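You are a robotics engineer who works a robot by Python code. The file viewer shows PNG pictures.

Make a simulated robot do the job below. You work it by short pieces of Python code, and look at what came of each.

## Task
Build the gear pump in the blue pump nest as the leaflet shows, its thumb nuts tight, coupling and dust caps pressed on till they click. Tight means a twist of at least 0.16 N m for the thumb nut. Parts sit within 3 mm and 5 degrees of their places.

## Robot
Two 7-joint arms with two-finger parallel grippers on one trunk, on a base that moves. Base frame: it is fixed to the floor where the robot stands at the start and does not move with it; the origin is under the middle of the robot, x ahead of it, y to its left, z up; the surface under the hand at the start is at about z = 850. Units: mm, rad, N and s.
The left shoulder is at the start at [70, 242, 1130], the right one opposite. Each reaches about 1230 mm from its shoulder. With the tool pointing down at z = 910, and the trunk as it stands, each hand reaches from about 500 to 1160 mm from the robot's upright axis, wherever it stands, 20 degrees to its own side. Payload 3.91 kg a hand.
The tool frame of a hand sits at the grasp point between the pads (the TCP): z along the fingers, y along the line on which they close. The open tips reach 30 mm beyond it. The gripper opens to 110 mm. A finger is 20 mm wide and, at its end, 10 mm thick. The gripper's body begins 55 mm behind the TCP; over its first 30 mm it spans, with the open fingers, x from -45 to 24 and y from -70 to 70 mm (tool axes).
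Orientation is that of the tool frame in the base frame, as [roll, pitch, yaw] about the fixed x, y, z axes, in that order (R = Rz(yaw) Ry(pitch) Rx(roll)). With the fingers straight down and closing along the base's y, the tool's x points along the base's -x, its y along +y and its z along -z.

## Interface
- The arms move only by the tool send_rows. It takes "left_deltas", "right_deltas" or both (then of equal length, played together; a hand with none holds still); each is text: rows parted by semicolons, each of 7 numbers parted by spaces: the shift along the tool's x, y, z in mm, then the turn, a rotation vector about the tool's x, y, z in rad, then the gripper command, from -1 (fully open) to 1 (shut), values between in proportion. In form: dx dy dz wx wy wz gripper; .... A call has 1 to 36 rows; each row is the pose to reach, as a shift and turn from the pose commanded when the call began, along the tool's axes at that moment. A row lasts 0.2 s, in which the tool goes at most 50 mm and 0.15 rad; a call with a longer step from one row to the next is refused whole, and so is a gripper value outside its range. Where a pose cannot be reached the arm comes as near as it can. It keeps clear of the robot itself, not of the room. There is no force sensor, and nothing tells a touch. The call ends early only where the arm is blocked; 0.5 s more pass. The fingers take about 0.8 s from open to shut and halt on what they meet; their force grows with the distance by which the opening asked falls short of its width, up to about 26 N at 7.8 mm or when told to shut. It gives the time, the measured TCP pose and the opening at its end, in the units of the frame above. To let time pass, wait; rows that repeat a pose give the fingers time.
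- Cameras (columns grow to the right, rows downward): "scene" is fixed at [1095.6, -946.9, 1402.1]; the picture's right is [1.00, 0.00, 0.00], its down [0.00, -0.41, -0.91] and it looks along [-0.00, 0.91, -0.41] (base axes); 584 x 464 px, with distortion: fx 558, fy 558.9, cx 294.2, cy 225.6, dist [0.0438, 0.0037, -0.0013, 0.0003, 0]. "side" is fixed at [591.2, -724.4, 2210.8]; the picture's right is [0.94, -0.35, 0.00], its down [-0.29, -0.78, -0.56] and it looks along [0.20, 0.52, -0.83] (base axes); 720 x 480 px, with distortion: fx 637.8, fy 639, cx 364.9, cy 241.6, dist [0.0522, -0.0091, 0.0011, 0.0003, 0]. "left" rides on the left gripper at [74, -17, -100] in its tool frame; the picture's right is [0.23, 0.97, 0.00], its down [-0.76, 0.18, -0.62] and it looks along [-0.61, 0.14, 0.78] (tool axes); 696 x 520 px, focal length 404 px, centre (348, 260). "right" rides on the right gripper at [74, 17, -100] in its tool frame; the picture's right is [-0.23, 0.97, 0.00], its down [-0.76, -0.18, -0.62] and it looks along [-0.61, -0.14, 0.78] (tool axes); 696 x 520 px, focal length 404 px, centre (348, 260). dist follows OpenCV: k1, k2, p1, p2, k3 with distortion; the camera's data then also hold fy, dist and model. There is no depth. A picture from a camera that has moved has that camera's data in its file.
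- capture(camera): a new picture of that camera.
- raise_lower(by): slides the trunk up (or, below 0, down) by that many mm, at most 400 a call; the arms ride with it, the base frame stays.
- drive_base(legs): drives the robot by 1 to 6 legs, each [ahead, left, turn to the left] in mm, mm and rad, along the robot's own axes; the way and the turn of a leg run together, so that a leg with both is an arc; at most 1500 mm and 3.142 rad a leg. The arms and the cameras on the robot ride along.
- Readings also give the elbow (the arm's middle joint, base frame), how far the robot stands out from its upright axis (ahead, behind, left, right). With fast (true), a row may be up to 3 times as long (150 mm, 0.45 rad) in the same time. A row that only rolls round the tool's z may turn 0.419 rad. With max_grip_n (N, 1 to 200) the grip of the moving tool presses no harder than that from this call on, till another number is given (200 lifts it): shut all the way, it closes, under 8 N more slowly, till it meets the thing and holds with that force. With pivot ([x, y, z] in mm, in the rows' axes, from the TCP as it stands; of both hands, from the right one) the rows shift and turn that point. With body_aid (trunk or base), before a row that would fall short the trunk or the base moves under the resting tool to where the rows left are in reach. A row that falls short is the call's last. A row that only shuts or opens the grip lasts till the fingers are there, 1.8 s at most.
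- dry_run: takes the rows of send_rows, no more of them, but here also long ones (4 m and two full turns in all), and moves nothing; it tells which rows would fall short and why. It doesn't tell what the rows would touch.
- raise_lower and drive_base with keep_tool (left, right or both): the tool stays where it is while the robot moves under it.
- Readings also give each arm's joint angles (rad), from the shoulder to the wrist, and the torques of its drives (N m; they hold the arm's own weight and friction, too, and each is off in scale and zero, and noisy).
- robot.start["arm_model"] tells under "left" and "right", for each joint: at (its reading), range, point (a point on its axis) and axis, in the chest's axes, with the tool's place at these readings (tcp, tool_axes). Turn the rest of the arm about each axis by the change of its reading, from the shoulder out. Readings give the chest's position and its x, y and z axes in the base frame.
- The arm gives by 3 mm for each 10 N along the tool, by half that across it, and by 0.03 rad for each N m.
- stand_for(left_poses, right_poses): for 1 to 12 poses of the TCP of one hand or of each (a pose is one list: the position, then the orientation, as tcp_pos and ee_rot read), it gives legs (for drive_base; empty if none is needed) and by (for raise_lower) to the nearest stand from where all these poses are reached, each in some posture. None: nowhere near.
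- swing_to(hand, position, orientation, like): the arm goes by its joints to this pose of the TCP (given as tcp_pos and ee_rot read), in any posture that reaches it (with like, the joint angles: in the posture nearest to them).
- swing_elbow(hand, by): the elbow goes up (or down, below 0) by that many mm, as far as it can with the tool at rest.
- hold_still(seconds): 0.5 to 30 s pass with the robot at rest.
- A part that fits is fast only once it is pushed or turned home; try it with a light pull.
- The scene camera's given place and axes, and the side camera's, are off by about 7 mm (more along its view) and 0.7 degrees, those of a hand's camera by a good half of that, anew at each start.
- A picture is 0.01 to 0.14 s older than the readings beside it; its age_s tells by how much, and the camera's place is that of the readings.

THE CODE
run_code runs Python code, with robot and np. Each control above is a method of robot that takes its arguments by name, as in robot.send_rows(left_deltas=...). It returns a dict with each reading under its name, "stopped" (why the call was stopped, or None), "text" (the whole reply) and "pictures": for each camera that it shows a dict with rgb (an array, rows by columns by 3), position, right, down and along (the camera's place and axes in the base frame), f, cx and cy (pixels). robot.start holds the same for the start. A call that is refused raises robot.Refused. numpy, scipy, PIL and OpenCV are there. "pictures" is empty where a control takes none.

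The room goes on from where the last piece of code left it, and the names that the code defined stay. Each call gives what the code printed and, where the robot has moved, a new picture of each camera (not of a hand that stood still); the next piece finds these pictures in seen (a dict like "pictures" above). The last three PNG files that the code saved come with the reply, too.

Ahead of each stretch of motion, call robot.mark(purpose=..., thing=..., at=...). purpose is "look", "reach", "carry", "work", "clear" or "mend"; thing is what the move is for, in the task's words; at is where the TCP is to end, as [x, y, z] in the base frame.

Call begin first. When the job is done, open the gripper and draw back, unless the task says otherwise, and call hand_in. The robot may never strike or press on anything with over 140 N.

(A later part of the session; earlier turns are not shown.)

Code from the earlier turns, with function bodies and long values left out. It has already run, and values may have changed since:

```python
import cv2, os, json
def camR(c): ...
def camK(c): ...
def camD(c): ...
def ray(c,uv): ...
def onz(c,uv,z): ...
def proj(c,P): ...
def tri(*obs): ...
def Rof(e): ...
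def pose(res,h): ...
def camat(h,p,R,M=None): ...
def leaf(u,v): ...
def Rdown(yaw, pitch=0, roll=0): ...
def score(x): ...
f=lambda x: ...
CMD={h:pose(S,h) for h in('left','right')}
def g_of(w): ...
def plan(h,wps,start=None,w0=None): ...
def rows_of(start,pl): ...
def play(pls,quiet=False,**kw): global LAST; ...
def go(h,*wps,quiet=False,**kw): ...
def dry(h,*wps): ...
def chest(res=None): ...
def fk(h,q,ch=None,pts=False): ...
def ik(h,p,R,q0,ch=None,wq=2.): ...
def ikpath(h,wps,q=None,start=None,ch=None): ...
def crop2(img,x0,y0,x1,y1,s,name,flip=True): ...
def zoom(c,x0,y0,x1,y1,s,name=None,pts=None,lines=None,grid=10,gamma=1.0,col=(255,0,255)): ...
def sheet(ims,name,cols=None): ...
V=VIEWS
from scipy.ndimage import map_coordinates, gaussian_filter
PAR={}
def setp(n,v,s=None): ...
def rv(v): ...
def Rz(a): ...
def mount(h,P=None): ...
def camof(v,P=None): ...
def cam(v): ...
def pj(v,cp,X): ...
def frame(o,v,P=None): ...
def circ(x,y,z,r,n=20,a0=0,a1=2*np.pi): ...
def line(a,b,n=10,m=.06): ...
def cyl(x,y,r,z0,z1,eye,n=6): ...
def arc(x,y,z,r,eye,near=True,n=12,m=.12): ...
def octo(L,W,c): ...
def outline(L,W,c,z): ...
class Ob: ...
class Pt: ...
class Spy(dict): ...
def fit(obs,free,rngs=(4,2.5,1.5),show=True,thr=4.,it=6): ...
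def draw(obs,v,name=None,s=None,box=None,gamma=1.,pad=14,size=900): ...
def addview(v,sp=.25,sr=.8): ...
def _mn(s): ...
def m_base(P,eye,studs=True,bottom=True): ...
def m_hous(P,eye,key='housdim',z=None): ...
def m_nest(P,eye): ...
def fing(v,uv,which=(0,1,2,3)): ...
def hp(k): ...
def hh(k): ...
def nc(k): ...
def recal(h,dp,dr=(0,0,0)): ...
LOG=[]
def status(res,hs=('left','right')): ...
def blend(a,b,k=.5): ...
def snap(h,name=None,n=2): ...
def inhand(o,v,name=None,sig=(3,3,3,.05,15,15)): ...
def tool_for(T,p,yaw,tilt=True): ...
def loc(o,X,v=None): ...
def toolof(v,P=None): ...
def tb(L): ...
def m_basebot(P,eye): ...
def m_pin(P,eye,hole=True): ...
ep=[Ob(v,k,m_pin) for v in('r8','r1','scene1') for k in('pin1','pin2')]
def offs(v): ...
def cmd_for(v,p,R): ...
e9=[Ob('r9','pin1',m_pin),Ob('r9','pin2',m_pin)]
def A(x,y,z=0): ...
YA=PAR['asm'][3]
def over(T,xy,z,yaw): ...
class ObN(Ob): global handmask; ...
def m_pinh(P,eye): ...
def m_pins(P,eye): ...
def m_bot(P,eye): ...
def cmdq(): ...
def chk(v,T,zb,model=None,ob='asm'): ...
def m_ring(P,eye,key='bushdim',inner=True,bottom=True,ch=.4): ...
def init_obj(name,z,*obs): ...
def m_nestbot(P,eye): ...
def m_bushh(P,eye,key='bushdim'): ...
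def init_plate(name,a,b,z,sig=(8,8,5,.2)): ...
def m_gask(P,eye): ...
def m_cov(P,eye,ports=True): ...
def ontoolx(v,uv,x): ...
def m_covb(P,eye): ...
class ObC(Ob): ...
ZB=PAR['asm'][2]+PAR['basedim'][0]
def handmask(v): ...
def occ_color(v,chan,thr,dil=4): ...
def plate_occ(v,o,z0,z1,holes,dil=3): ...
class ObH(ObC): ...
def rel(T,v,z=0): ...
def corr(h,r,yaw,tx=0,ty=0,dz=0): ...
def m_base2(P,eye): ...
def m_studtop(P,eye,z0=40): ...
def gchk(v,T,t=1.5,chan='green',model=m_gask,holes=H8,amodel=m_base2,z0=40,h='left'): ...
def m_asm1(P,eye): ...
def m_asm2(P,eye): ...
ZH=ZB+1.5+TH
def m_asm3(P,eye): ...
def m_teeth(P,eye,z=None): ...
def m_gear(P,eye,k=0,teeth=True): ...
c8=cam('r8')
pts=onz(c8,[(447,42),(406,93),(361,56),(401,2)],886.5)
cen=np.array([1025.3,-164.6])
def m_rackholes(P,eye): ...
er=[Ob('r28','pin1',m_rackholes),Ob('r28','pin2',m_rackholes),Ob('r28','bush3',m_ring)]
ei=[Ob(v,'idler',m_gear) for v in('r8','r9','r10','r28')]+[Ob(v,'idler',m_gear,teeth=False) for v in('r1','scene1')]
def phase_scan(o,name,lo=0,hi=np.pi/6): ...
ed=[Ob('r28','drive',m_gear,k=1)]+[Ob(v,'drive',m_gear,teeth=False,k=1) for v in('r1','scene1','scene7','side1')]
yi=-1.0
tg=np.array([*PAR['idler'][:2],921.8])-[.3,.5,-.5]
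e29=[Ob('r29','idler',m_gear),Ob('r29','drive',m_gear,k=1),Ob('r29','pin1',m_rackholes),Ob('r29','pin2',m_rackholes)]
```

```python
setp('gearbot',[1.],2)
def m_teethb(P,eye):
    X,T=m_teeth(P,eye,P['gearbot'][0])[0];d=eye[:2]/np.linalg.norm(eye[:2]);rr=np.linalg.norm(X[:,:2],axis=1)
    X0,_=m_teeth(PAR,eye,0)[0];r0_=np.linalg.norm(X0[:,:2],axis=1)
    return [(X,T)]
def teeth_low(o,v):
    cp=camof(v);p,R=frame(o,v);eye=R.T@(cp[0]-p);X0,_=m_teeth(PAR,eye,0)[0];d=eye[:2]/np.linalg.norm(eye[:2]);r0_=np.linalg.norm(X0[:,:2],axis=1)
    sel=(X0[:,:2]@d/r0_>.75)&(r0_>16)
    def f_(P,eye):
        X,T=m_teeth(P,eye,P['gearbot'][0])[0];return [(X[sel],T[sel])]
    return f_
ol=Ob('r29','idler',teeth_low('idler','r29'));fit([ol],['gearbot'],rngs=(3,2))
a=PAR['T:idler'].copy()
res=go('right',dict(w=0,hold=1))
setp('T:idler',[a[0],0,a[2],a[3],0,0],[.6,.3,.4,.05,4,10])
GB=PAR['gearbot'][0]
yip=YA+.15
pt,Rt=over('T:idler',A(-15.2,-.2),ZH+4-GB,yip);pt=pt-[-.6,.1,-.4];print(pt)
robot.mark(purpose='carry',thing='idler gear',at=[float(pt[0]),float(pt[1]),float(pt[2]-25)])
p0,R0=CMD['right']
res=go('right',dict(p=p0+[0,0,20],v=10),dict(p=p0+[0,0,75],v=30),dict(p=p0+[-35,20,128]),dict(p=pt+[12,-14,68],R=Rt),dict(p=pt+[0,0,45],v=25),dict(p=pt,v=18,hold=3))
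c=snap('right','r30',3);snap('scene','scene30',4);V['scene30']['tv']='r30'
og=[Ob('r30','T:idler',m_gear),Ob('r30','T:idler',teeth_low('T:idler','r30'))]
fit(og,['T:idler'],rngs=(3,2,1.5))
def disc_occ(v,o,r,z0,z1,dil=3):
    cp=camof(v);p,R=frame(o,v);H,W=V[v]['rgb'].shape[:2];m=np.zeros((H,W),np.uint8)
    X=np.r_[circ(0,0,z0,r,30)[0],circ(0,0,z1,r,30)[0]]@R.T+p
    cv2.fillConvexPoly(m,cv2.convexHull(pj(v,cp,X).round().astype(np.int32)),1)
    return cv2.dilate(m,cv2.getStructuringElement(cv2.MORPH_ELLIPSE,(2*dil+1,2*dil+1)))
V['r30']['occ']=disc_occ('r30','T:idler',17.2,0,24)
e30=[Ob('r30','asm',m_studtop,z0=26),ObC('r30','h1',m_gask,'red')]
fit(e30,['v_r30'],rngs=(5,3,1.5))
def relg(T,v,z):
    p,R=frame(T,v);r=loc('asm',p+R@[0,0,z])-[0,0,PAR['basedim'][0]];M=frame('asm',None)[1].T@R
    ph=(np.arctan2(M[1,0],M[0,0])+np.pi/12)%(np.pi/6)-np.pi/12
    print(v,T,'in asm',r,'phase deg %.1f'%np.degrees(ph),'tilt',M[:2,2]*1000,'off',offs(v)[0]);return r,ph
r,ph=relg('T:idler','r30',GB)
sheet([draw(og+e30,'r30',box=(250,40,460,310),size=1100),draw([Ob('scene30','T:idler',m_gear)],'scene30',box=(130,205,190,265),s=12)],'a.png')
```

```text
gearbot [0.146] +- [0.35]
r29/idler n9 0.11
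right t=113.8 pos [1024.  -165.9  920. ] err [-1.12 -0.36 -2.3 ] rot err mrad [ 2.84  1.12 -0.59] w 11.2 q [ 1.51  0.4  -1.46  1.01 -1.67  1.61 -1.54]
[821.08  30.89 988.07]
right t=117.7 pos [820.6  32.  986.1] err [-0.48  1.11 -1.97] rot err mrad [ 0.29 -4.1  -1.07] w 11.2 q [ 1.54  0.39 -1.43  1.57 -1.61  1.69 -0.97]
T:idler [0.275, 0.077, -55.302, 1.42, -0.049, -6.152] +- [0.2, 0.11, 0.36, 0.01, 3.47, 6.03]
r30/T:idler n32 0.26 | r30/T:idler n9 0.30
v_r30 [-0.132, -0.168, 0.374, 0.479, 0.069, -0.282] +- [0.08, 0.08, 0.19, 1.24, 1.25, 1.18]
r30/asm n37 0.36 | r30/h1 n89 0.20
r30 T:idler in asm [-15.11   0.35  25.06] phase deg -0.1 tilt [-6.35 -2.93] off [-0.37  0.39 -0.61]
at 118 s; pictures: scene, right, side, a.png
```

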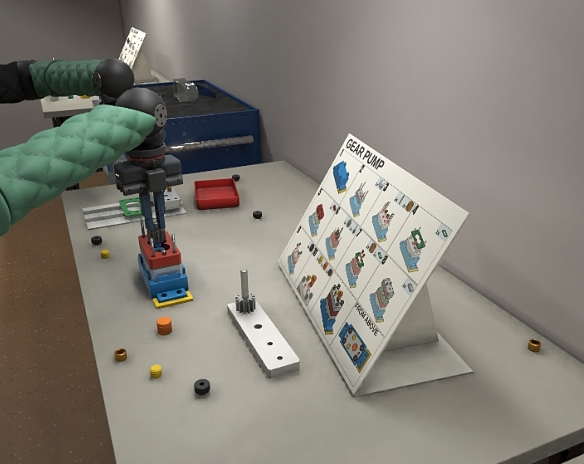

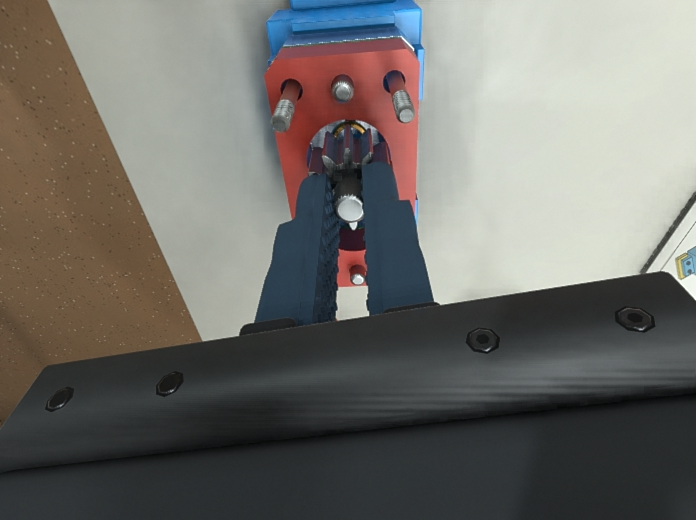

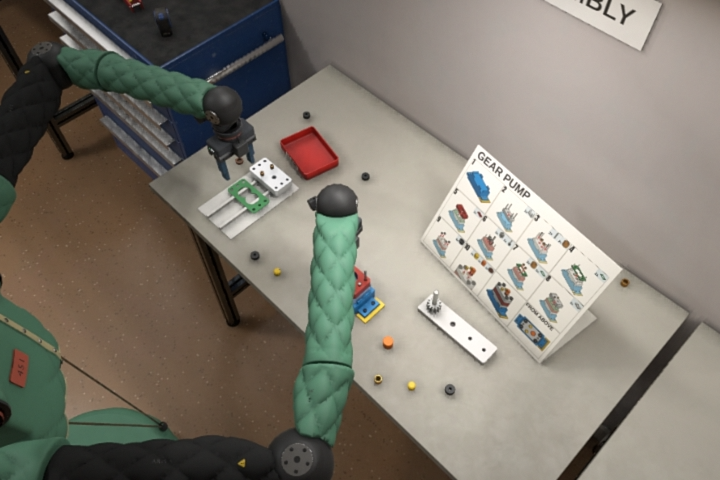

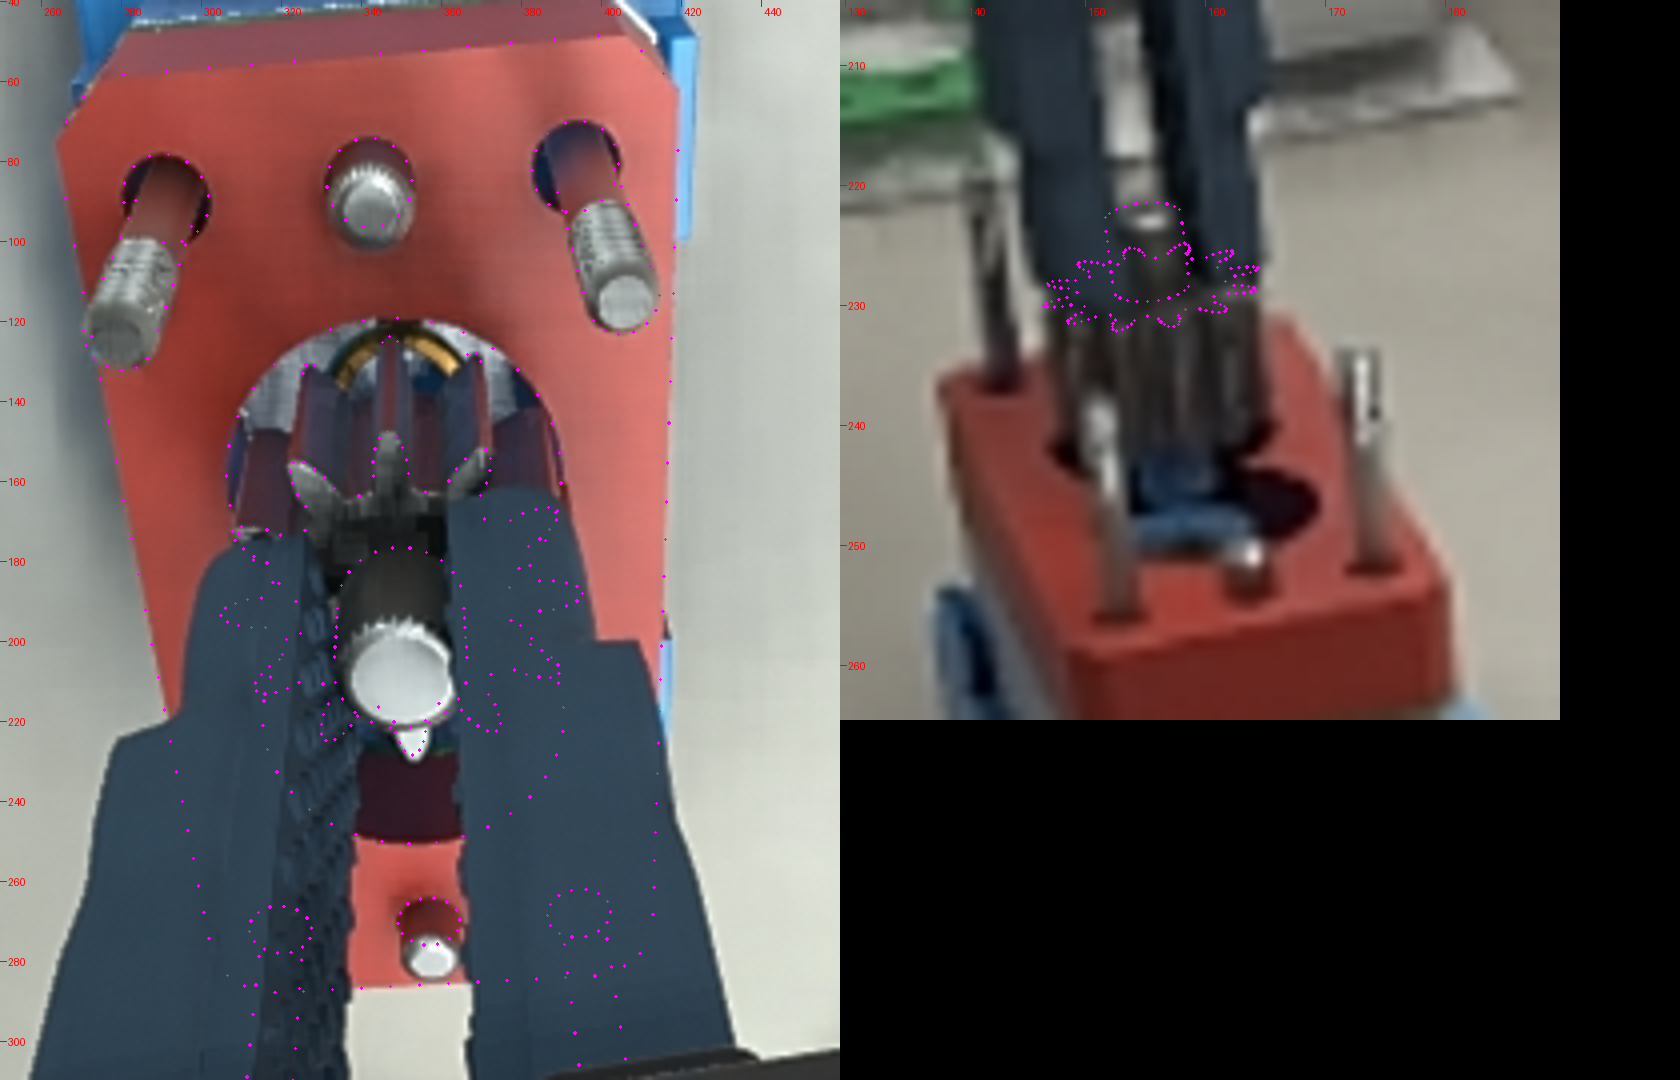

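```python
def gearchk(v,T,k=0):
    c=snap('right',v,3)
    V[v]['occ']=disc_occ(v,T,17.2,8,24)
    e=[Ob(v,'asm',m_studtop,z0=26),ObC(v,'h1',m_gask,'red')]
    fit(e,['v_'+v],rngs=(6,3,1.5),show=False)
    r,ph=relg(T,v,GB);return e,r,ph
c1=corr('right',r,0,tx=-15.1,ty=-.3,dz=-.5)
res=go('right',dict(**c1,n=1,hold=1),dict(p=c1['p']+[0,0,-7.5],v=3,hold=2));cmdq()
e31,r,ph=gearchk('r31','T:idler')
if r[2]<18.3 and abs(LOG[-1][5][0]-LOG[-2][5][0])<1.6:
    c1=corr('right',r,0,tx=-15.25,ty=0,dz=-2)
    res=go('right',dict(**c1,n=1),dict(p=c1['p']+[0,0,-7],v=3,hold=2));cmdq()
    e32,r,ph=gearchk('r32','T:idler')
```

```text
right t=119.4 pos [820.4  31.1 980.2] err [-0.09  0.49  0.13] rot err mrad [ 0.29 -4.1  -1.07] w 11.2 q [ 1.53  0.39 -1.44  1.57 -1.62  1.68 -0.97]
torques [53.31  0.79 23.43  1.12  0.27  0.58  0.06] [52.73  0.68 23.47  1.57  0.18  0.42  0.14]
r31 T:idler in asm [-15.08  -0.05  17.63] phase deg -0.1 tilt [-6.25 -2.81] off [-0.12  0.47 -0.04]
right t=120.9 pos [820.5  32.3 969.7] err [ 0.04  1.52 -1.37] rot err mrad [ 0.29 -4.1  -1.07] w 11.2 q [ 1.52  0.39 -1.44  1.57 -1.62  1.68 -0.97]
torques [52.73  0.68 23.47  1.57  0.18  0.42  0.14] [53.11  0.93 23.45  1.35  0.23  0.48  0.1 ]
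r32 T:idler in asm [-14.64   0.03   8.77] phase deg -0.1 tilt [-6.36 -3.07] off [ 0.15 -0.07  0.1 ]
at 121 s; pictures: scene, right, side
```

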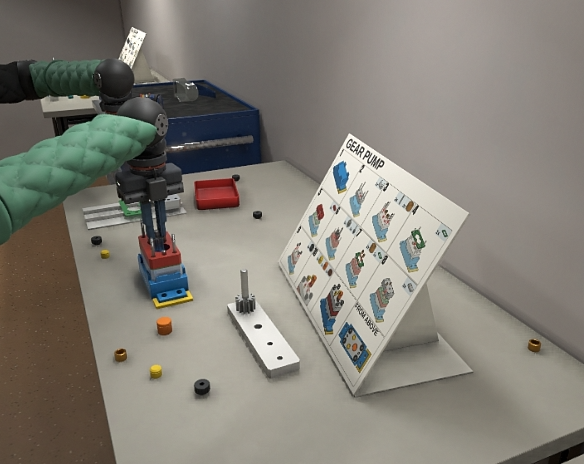

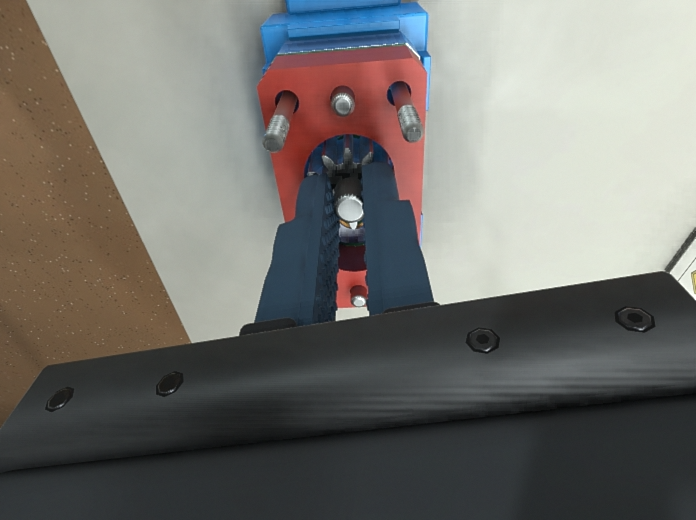

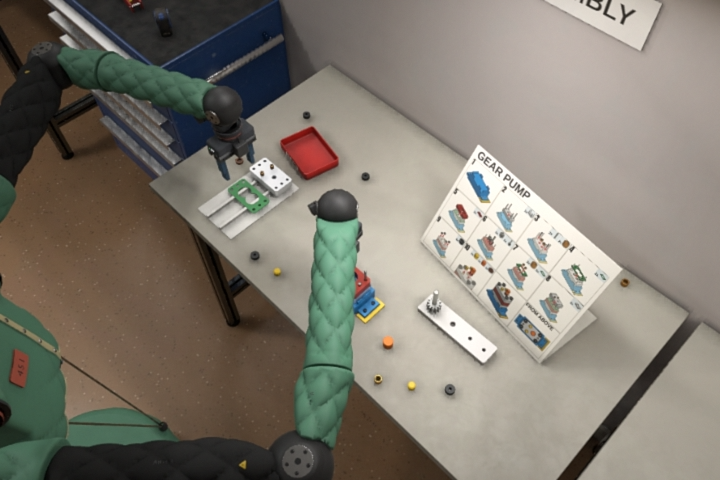

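```python
c1=corr('right',r,0,tx=-15.1,ty=0,dz=-9.4)
res=go('right',dict(**c1,v=4,hold=2));cmdq()
e33,r,ph=gearchk('r33','T:idler')
if r[2]<1.2:
    p0,R0=CMD['right']
    robot.mark(purpose='clear',thing='idler gear',at=[float(p0[0]),float(p0[1]),1010.])
    res=go('right',dict(p=p0+[0,0,.8],w=24,n=1,hold=1),dict(p=p0+[0,0,50],v=28,hold=1))
    c=snap('right','r34',3)
    setp('idler1',[*A(-15.3,0)[:2],ZB,YA],[1,1,2,.3])
    e34=[Ob('r34','asm',m_studtop,z0=26),ObC('r34','h1',m_gask,'red')]
    fit(e34,['v_r34'],rngs=(5,3,1.5),show=False)
    og=Ob('r34','idler1',m_gear);fit([og],['idler1'],rngs=(3,2,1.5))
    relg('idler1','r34',GB)
    draw([og]+e34,'r34','a.png',box=(260,20,440,270),size=1200)
```

```text
right t=122.2 pos [820.   32.6 961.4] err [-0.24  1.41 -0.27] rot err mrad [ 0.29 -4.1  -1.07] w 11.2 q [ 1.52  0.39 -1.44  1.57 -1.63  1.67 -0.97]
torques [53.11  0.93 23.45  1.35  0.23  0.48  0.1 ] [50.96  0.04 21.91  1.07  0.18  0.52  0.05]
r33 T:idler in asm [-15.6    0.11   0.08] phase deg -0.1 tilt [-6.67 -2.9 ] off [0.04 0.45 0.81]
right t=123.9 pos [ 819.4   32.  1009.4] err [-0.84  0.81 -2.27] rot err mrad [ 0.51  1.04 -2.07] w 24.1 q [ 1.56  0.39 -1.42  1.57 -1.59  1.72 -0.97]
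idler1 [820.449, 32.267, 909.372, -1.138] +- [0.1, 0.24, 0.62, 0.0]
r34/idler1 n145 0.22
r34 idler1 in asm [-16.4    0.3    2.27] phase deg 0.2 tilt [0. 0.] off [-0.28 -0.19 -0.65]
at 124 s; pictures: scene, right, side, a.png
```

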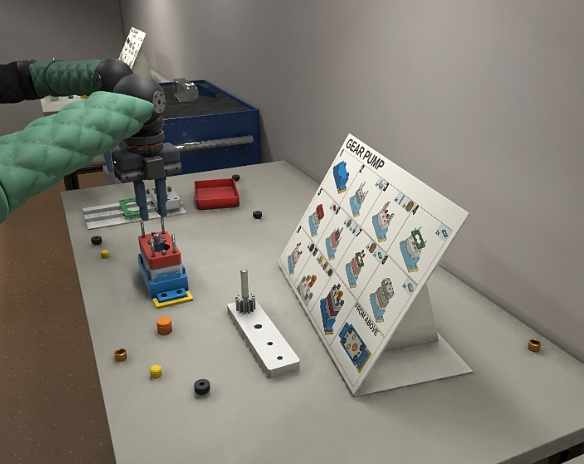

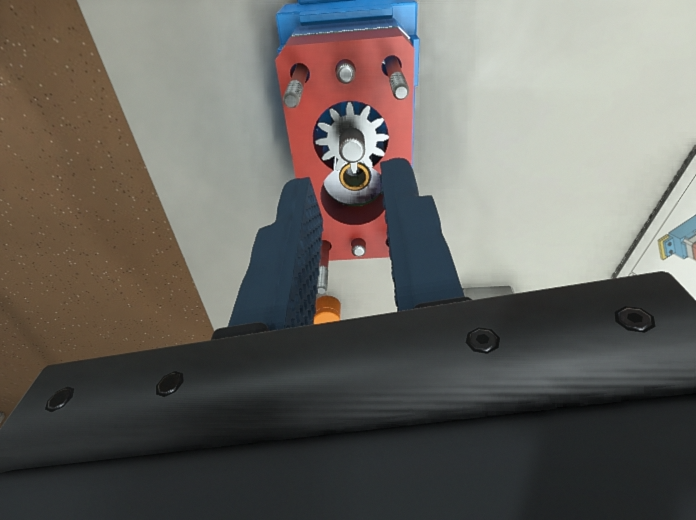

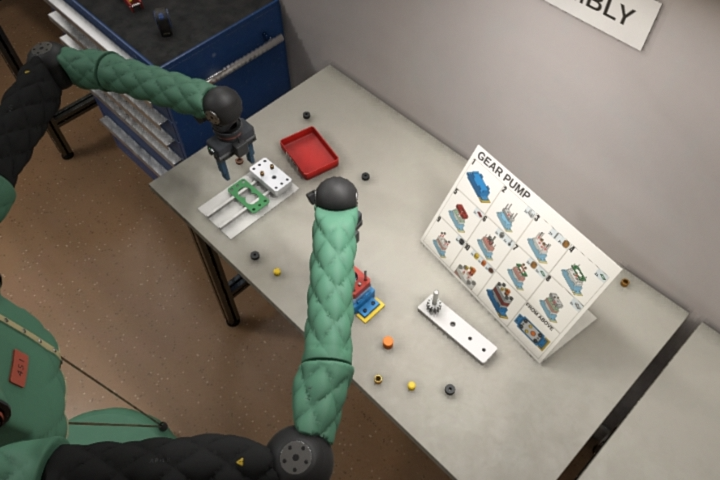

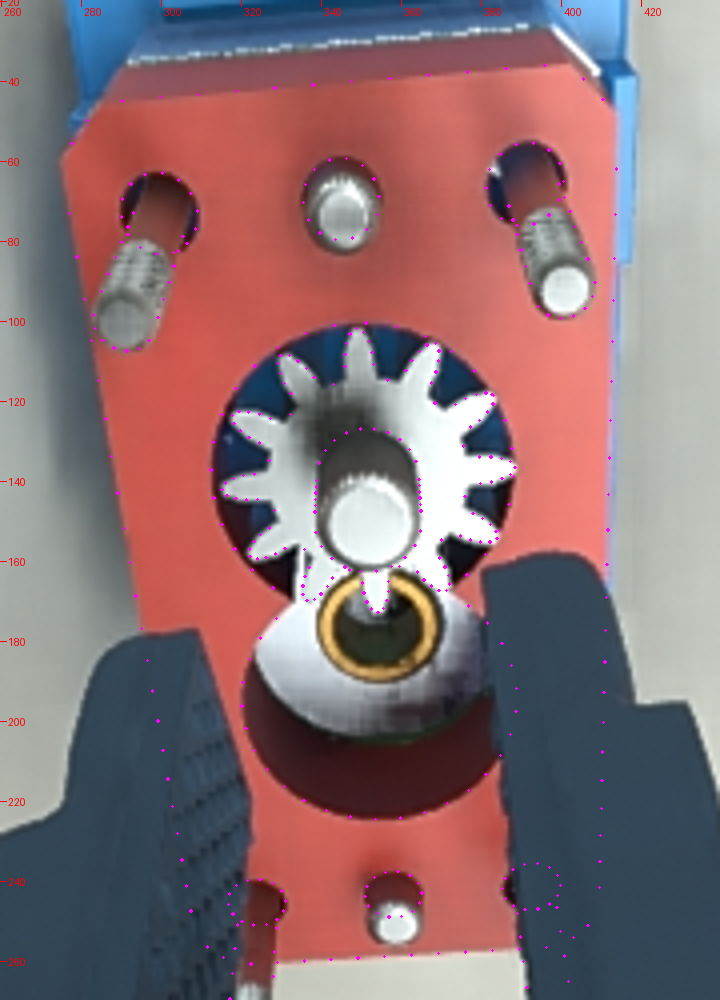

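```python
yd=yip+.262;tg=np.array([*PAR['drive'][:2],931.4])-[.1,.5,-1]
robot.mark(purpose='reach',thing='drive gear',at=list(map(float,tg)))
res=go('right',dict(p=[880,-15,1020],w=26),dict(p=tg+[-15,10,70],R=Rdown(yd)),dict(p=tg+[0,0,48],v=25),dict(p=tg,v=18,hold=2))
c=snap('right','r35',3)
def m_rackh2(P,eye): return [circ(0,0,0,P['rh2'][0],20)]
setp('rh2',[6.4],1)
e35=[Ob('r35','drive',m_gear,k=1),Ob('r35','drive',teeth_low('drive','r35')),Ob('r35','idler',m_rackh2),Ob('r35','pin1',m_rackholes)]
fit(e35,['v_r35','rh2','shaft'],rngs=(5,3,1.5))
inhand('drive','r35');print(PAR['T:drive'],offs('r35')[0])
draw(e35,'r35','a.png',box=(270,80,440,330),size=1200)
```

```text
right t=126.6 pos [1000.8 -109.9  931.7] err [ 0.31  1.25 -0.7 ] rot err mrad [ 0.59 -3.22 -3.07] w 26.2 q [ 1.51  0.38 -1.46  1.09 -1.67  1.62 -1.7 ]
v_r35 [-0.416, -0.083, 0.183, -0.148, 0.191, -0.161] +- [0.11, 0.14, 0.34, 1.25, 1.18, 1.34]
rh2 [6.481] +- [0.18]
shaft [34.5, 75.809, 13.0] +- [3.0, 0.23, 2.0]
r35/drive n112 0.15 | r35/drive n8 0.08 | r35/idler n12 0.19 | r35/pin1 n0 0.00
[  0.24   0.14 -66.63   1.16  -1.06   0.96] [-0.26  0.54 -0.17]
at 127 s; pictures: scene, right, side, a.png
```

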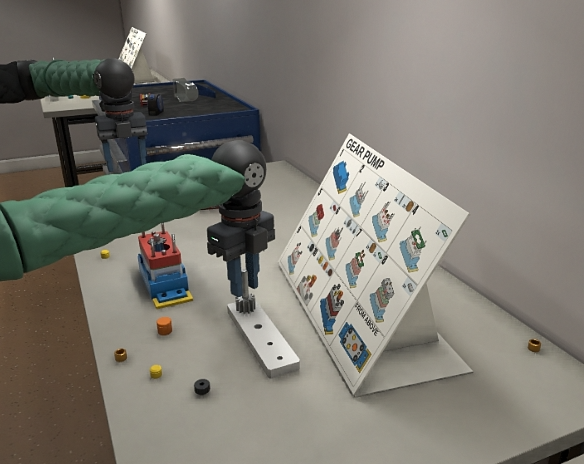

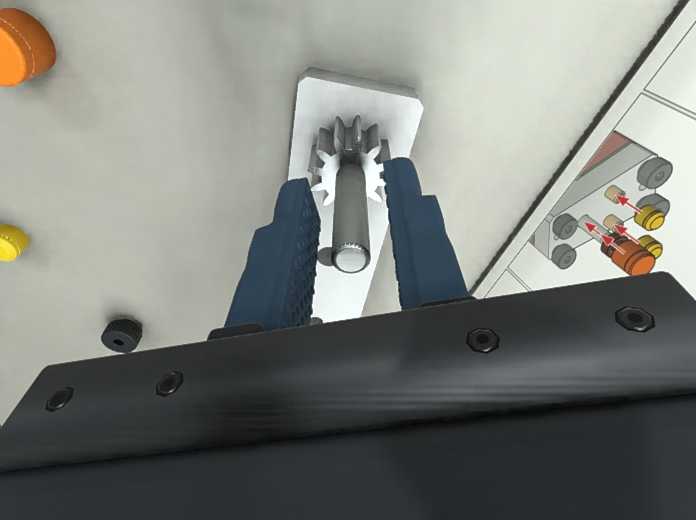

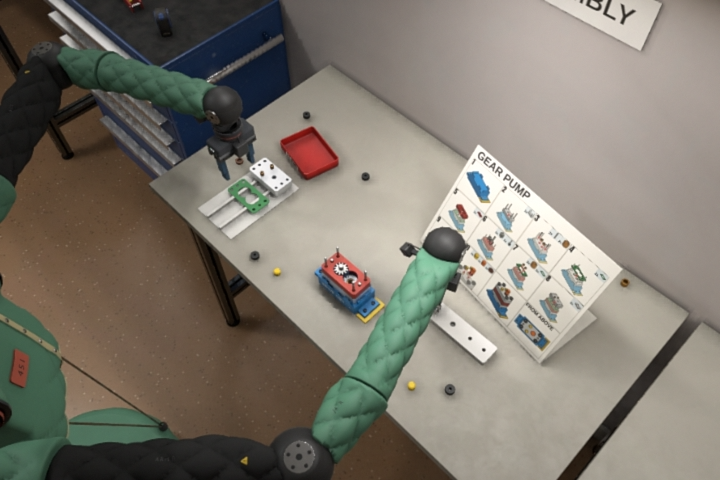

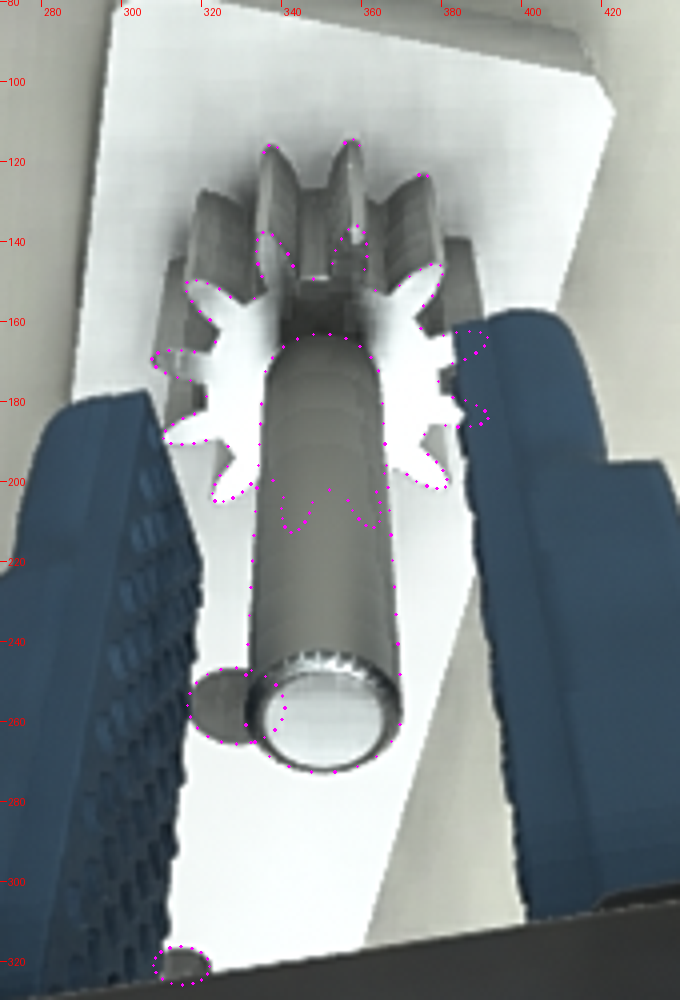

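```python
setp('shaft',[36.3,75.8,13],[.3,.3,2])
a=PAR['T:drive'].copy()
res=go('right',dict(w=0,hold=1))
setp('T:drive',[a[0],0,a[2],a[3],0,0],[.6,.3,.4,.05,3,10])
pt,Rt=over('T:drive',A(15.4,-.2),ZB+27.3-GB,yip);pt=pt-[-.3,.3,-.4];print(pt)
robot.mark(purpose='carry',thing='drive gear',at=[float(pt[0]),float(pt[1]),float(pt[2]-27)])
p0,R0=CMD['right']
res=go('right',dict(p=p0+[0,0,20],v=10),dict(p=p0+[0,0,70],v=30),dict(p=p0+[-40,25,128]),dict(p=pt+[12,-10,60],R=Rt),dict(p=pt+[0,0,40],v=25),dict(p=pt,v=16,hold=3))
c=snap('right','r36',3);snap('scene','scene36',4);V['scene36']['tv']='r36'
og=[Ob('r36','T:drive',m_gear,k=1),Ob('r36','T:drive',teeth_low('T:drive','r36'))]
fit(og,['T:drive'],rngs=(3,2,1.5))
V['r36']['occ']=disc_occ('r36','T:drive',17.2,0,24)|disc_occ('r36','T:drive',6,24,76)
e36=[Ob('r36','asm',m_studtop,z0=26),ObC('r36','h1',m_gask,'red')]
fit(e36,['v_r36'],rngs=(5,3,1.5))
r,ph=relg('T:drive','r36',GB)
sheet([draw(og+e36+[Ob('r36','idler1',m_teeth)],'r36',box=(260,0,450,290),size=1200),draw([Ob('scene36','T:drive',m_gear,k=1)],'scene36',box=(130,195,190,265),s=12)],'a.png')
```

```text
right t=127.4 pos [ 999.8 -110.   932.1] err [-0.69  1.15 -0.3 ] rot err mrad [-0.89 -1.88 -3.07] w 11.5 q [ 1.51  0.38 -1.46  1.09 -1.67  1.62 -1.7 ]
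[ 833.4     3.04 1001.5 ]
right t=130.9 pos [ 832.4    2.1 1000.3] err [-1.   -0.94 -1.2 ] rot err mrad [ 5.31 -0.81  0.92] w 11.5 q [ 1.55  0.43 -1.42  1.56 -1.6   1.7  -1.02]
T:drive [-0.11, -0.007, -66.542, 1.147, -0.075, 6.747] +- [0.17, 0.13, 0.35, 0.01, 2.75, 4.94]
r36/T:drive n47 0.21 | r36/T:drive n8 0.19
v_r36 [-0.31, -0.046, 0.559, 0.011, -0.172, 0.473] +- [0.11, 0.11, 0.25, 1.4, 1.42, 1.24]
r36/asm n6 0.35 | r36/h1 n64 0.15
r36 T:drive in asm [15.45 -0.95 27.82] phase deg 14.4 tilt [ 8.85 -0.55] off [-0.81 -0.52 -0.04]
at 131 s; pictures: scene, right, side, a.png
```

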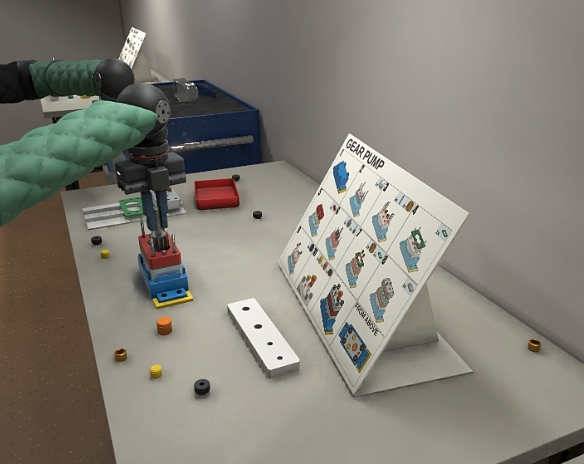

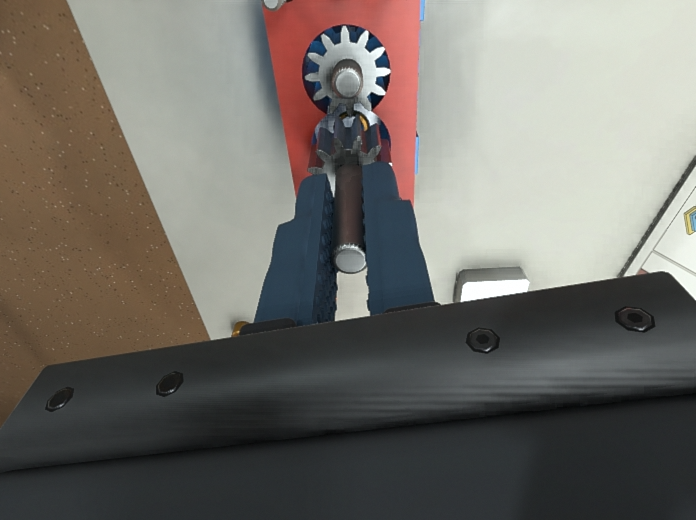

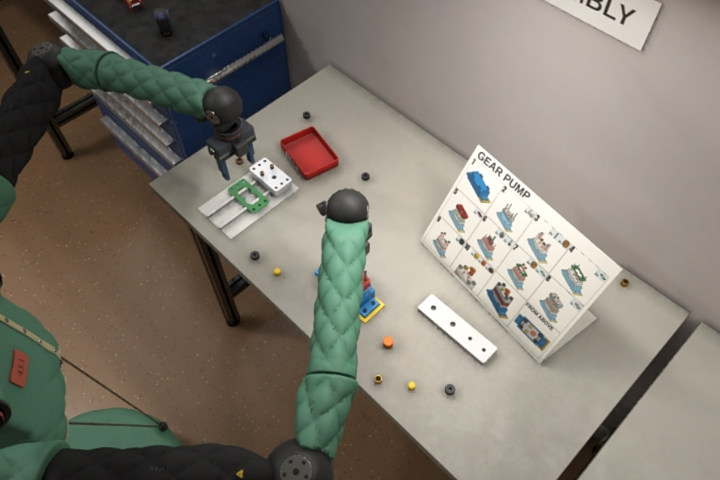

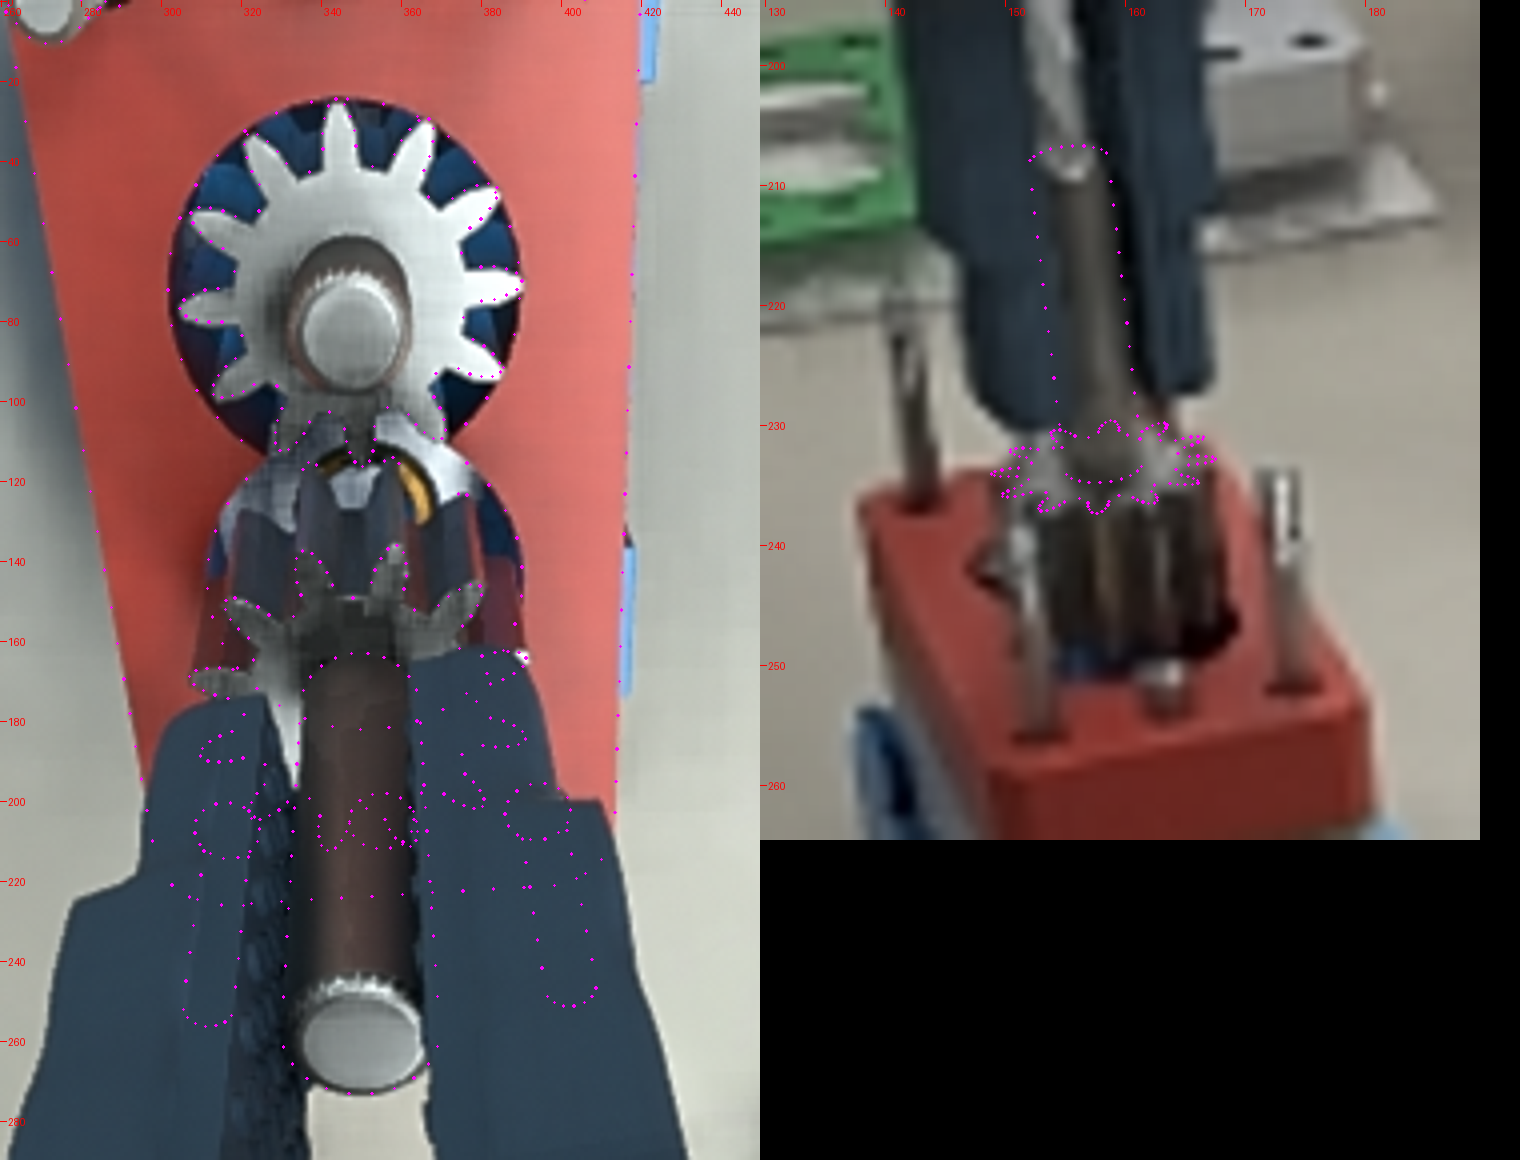

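```python
c1=corr('right',r,np.radians(1.),tx=15.5,ty=-.3,dz=-1.5)
res=go('right',dict(**c1,n=1,hold=1),dict(p=c1['p']+[0,0,-8.8],v=3,hold=2));cmdq()
e37,r,ph=gearchk('r37','T:drive')
if r[2]<18.5 and abs(LOG[-1][5][0]-LOG[-2][5][0])<1.6:
    c1=corr('right',r,0,tx=15.35,ty=0,dz=-2)
    res=go('right',dict(**c1,n=1),dict(p=c1['p']+[0,0,-7],v=3,hold=2));cmdq()
    e38,r,ph=gearchk('r38','T:drive')
```

```text
right t=132.8 pos [833.2   3.2 990.3] err [-0.81 -0.07 -0.9 ] rot err mrad [3.39 0.25 2.38] w 11.5 q [ 1.54  0.42 -1.42  1.56 -1.61  1.7  -1.  ]
torques [53.86  0.91 23.51  0.7   0.27  0.47  0.02] [53.78  0.98 23.67  1.55  0.14  0.51  0.14]
r37 T:drive in asm [15.2   0.44 17.61] phase deg 13.3 tilt [ 8.71 -0.28] off [-0.24  0.08  0.05]
right t=134.3 pos [833.3   2.2 981.2] err [-0.37 -0.75 -1.  ] rot err mrad [3.39 0.25 2.38] w 11.5 q [ 1.53  0.43 -1.43  1.56 -1.61  1.69 -1.  ]
torques [53.78  0.98 23.67  1.55  0.14  0.51  0.14] [53.23  1.17 23.84  1.06  0.15  0.47  0.09]
r38 T:drive in asm [15.81 -0.3   8.53] phase deg 13.4 tilt [8.18 0.21] off [-0.31 -0.42 -0.03]
at 134 s; pictures: scene, right, side
```

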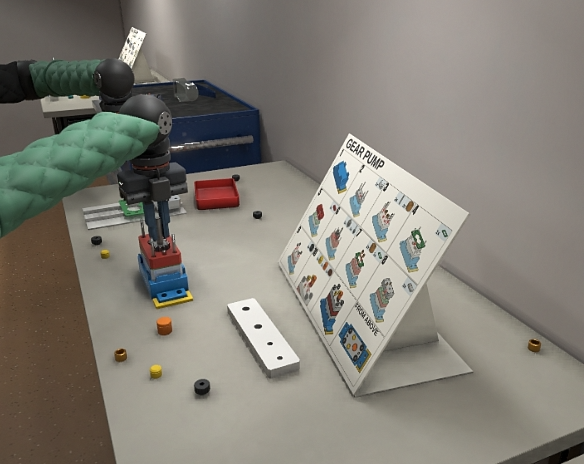

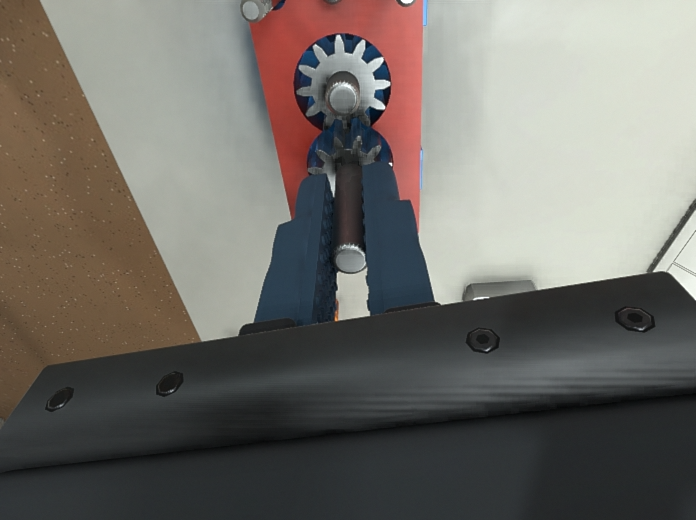

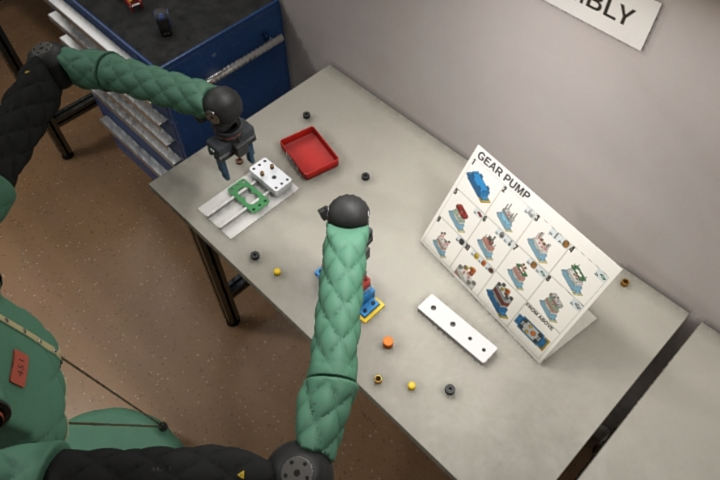

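```python
c1=corr('right',r,0,tx=15.4,ty=-.1,dz=-9.3)
res=go('right',dict(**c1,v=4,hold=2));cmdq()
e39,r,ph=gearchk('r39','T:drive')
if r[2]<1.2:
    p0,R0=CMD['right']
    robot.mark(purpose='clear',thing='drive gear',at=[float(p0[0]),float(p0[1]),1028.])
    res=go('right',dict(p=p0+[0,0,.8],w=28,n=1,hold=1),dict(p=p0+[0,0,55],v=28,hold=1))
    c=snap('right','r40',3);snap('scene','scene40',4)
    setp('drive1',[*A(15.3,0)[:2],ZB,YA+np.radians(13.4),0,0],[1,1,.3,.3,15,15])
    setp('idler1',[*A(-15.3,0)[:2],ZB,YA,0,0],[1,1,.3,.3,15,15])
    e40=[Ob('r40','asm',m_studtop,z0=26),ObC('r40','h1',m_gask,'red')]
    fit(e40,['v_r40'],rngs=(5,3,1.5),show=False)
    og=[Ob('r40','drive1',m_gear,k=1),Ob('r40','idler1',m_gear),Ob('scene40','drive1',m_gear,k=1,teeth=False)];fit(og,['idler1','drive1'],rngs=(3,2,1.5))
    relg('drive1','r40',GB);relg('drive1','r40',75.8);relg('idler1','r40',36.3)
    sheet([draw(og+e40,'r40',box=(260,0,440,240),size=1200),draw(og,'scene40',box=(130,205,190,275),s=12)],'a.png')
```

```text
right t=135.6 pos [834.1   3.8 973.5] err [0.41 0.4  0.6 ] rot err mrad [1.47 1.41 2.38] w 11.5 q [ 1.52  0.43 -1.43  1.56 -1.62  1.68 -1.01]
torques [53.23  1.17 23.84  1.06  0.15  0.47  0.09] [50.2   0.73 21.19  0.76  0.02  0.45  0.08]
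r39 T:drive in asm [15.7  -0.4   0.57] phase deg 13.3 tilt [7.69 2.47] off [-0.34 -0.73  1.31]
right t=137.4 pos [ 833.4    3.2 1027.6] err [-0.29 -0.2  -0.3 ] rot err mrad [1.38 1.57 0.38] w 28.2 q [ 1.58  0.42 -1.4   1.55 -1.58  1.73 -1.  ]
idler1 [820.396, 31.374, 907.693, -1.141, -5.723, -2.362] +- [0.21, 0.23, 0.28, 0.0, 8.94, 8.18]
drive1 [833.49, 2.409, 907.54, -0.896, -11.941, -5.903] +- [0.1, 0.13, 0.23, 0.0, 3.49, 2.64]
r40/drive1 n147 0.29 | r40/idler1 n152 0.28 | scene40/drive1 n43 0.24
r40 drive1 in asm [16.18 -0.27  0.44] phase deg 14.1 tilt [-13.31  -0.4 ] off [-0.16 -0.96 -0.12]
r40 drive1 in asm [15.17 -0.3  76.09] phase deg 14.1 tilt [-13.31  -0.4 ] off [-0.16 -0.96 -0.12]
r40 idler1 in asm [-15.83  -0.11  36.74] phase deg 0.0 tilt [-6.19  0.23] off [-0.16 -0.96 -0.12]
at 137 s; pictures: scene, right, side, a.png
```

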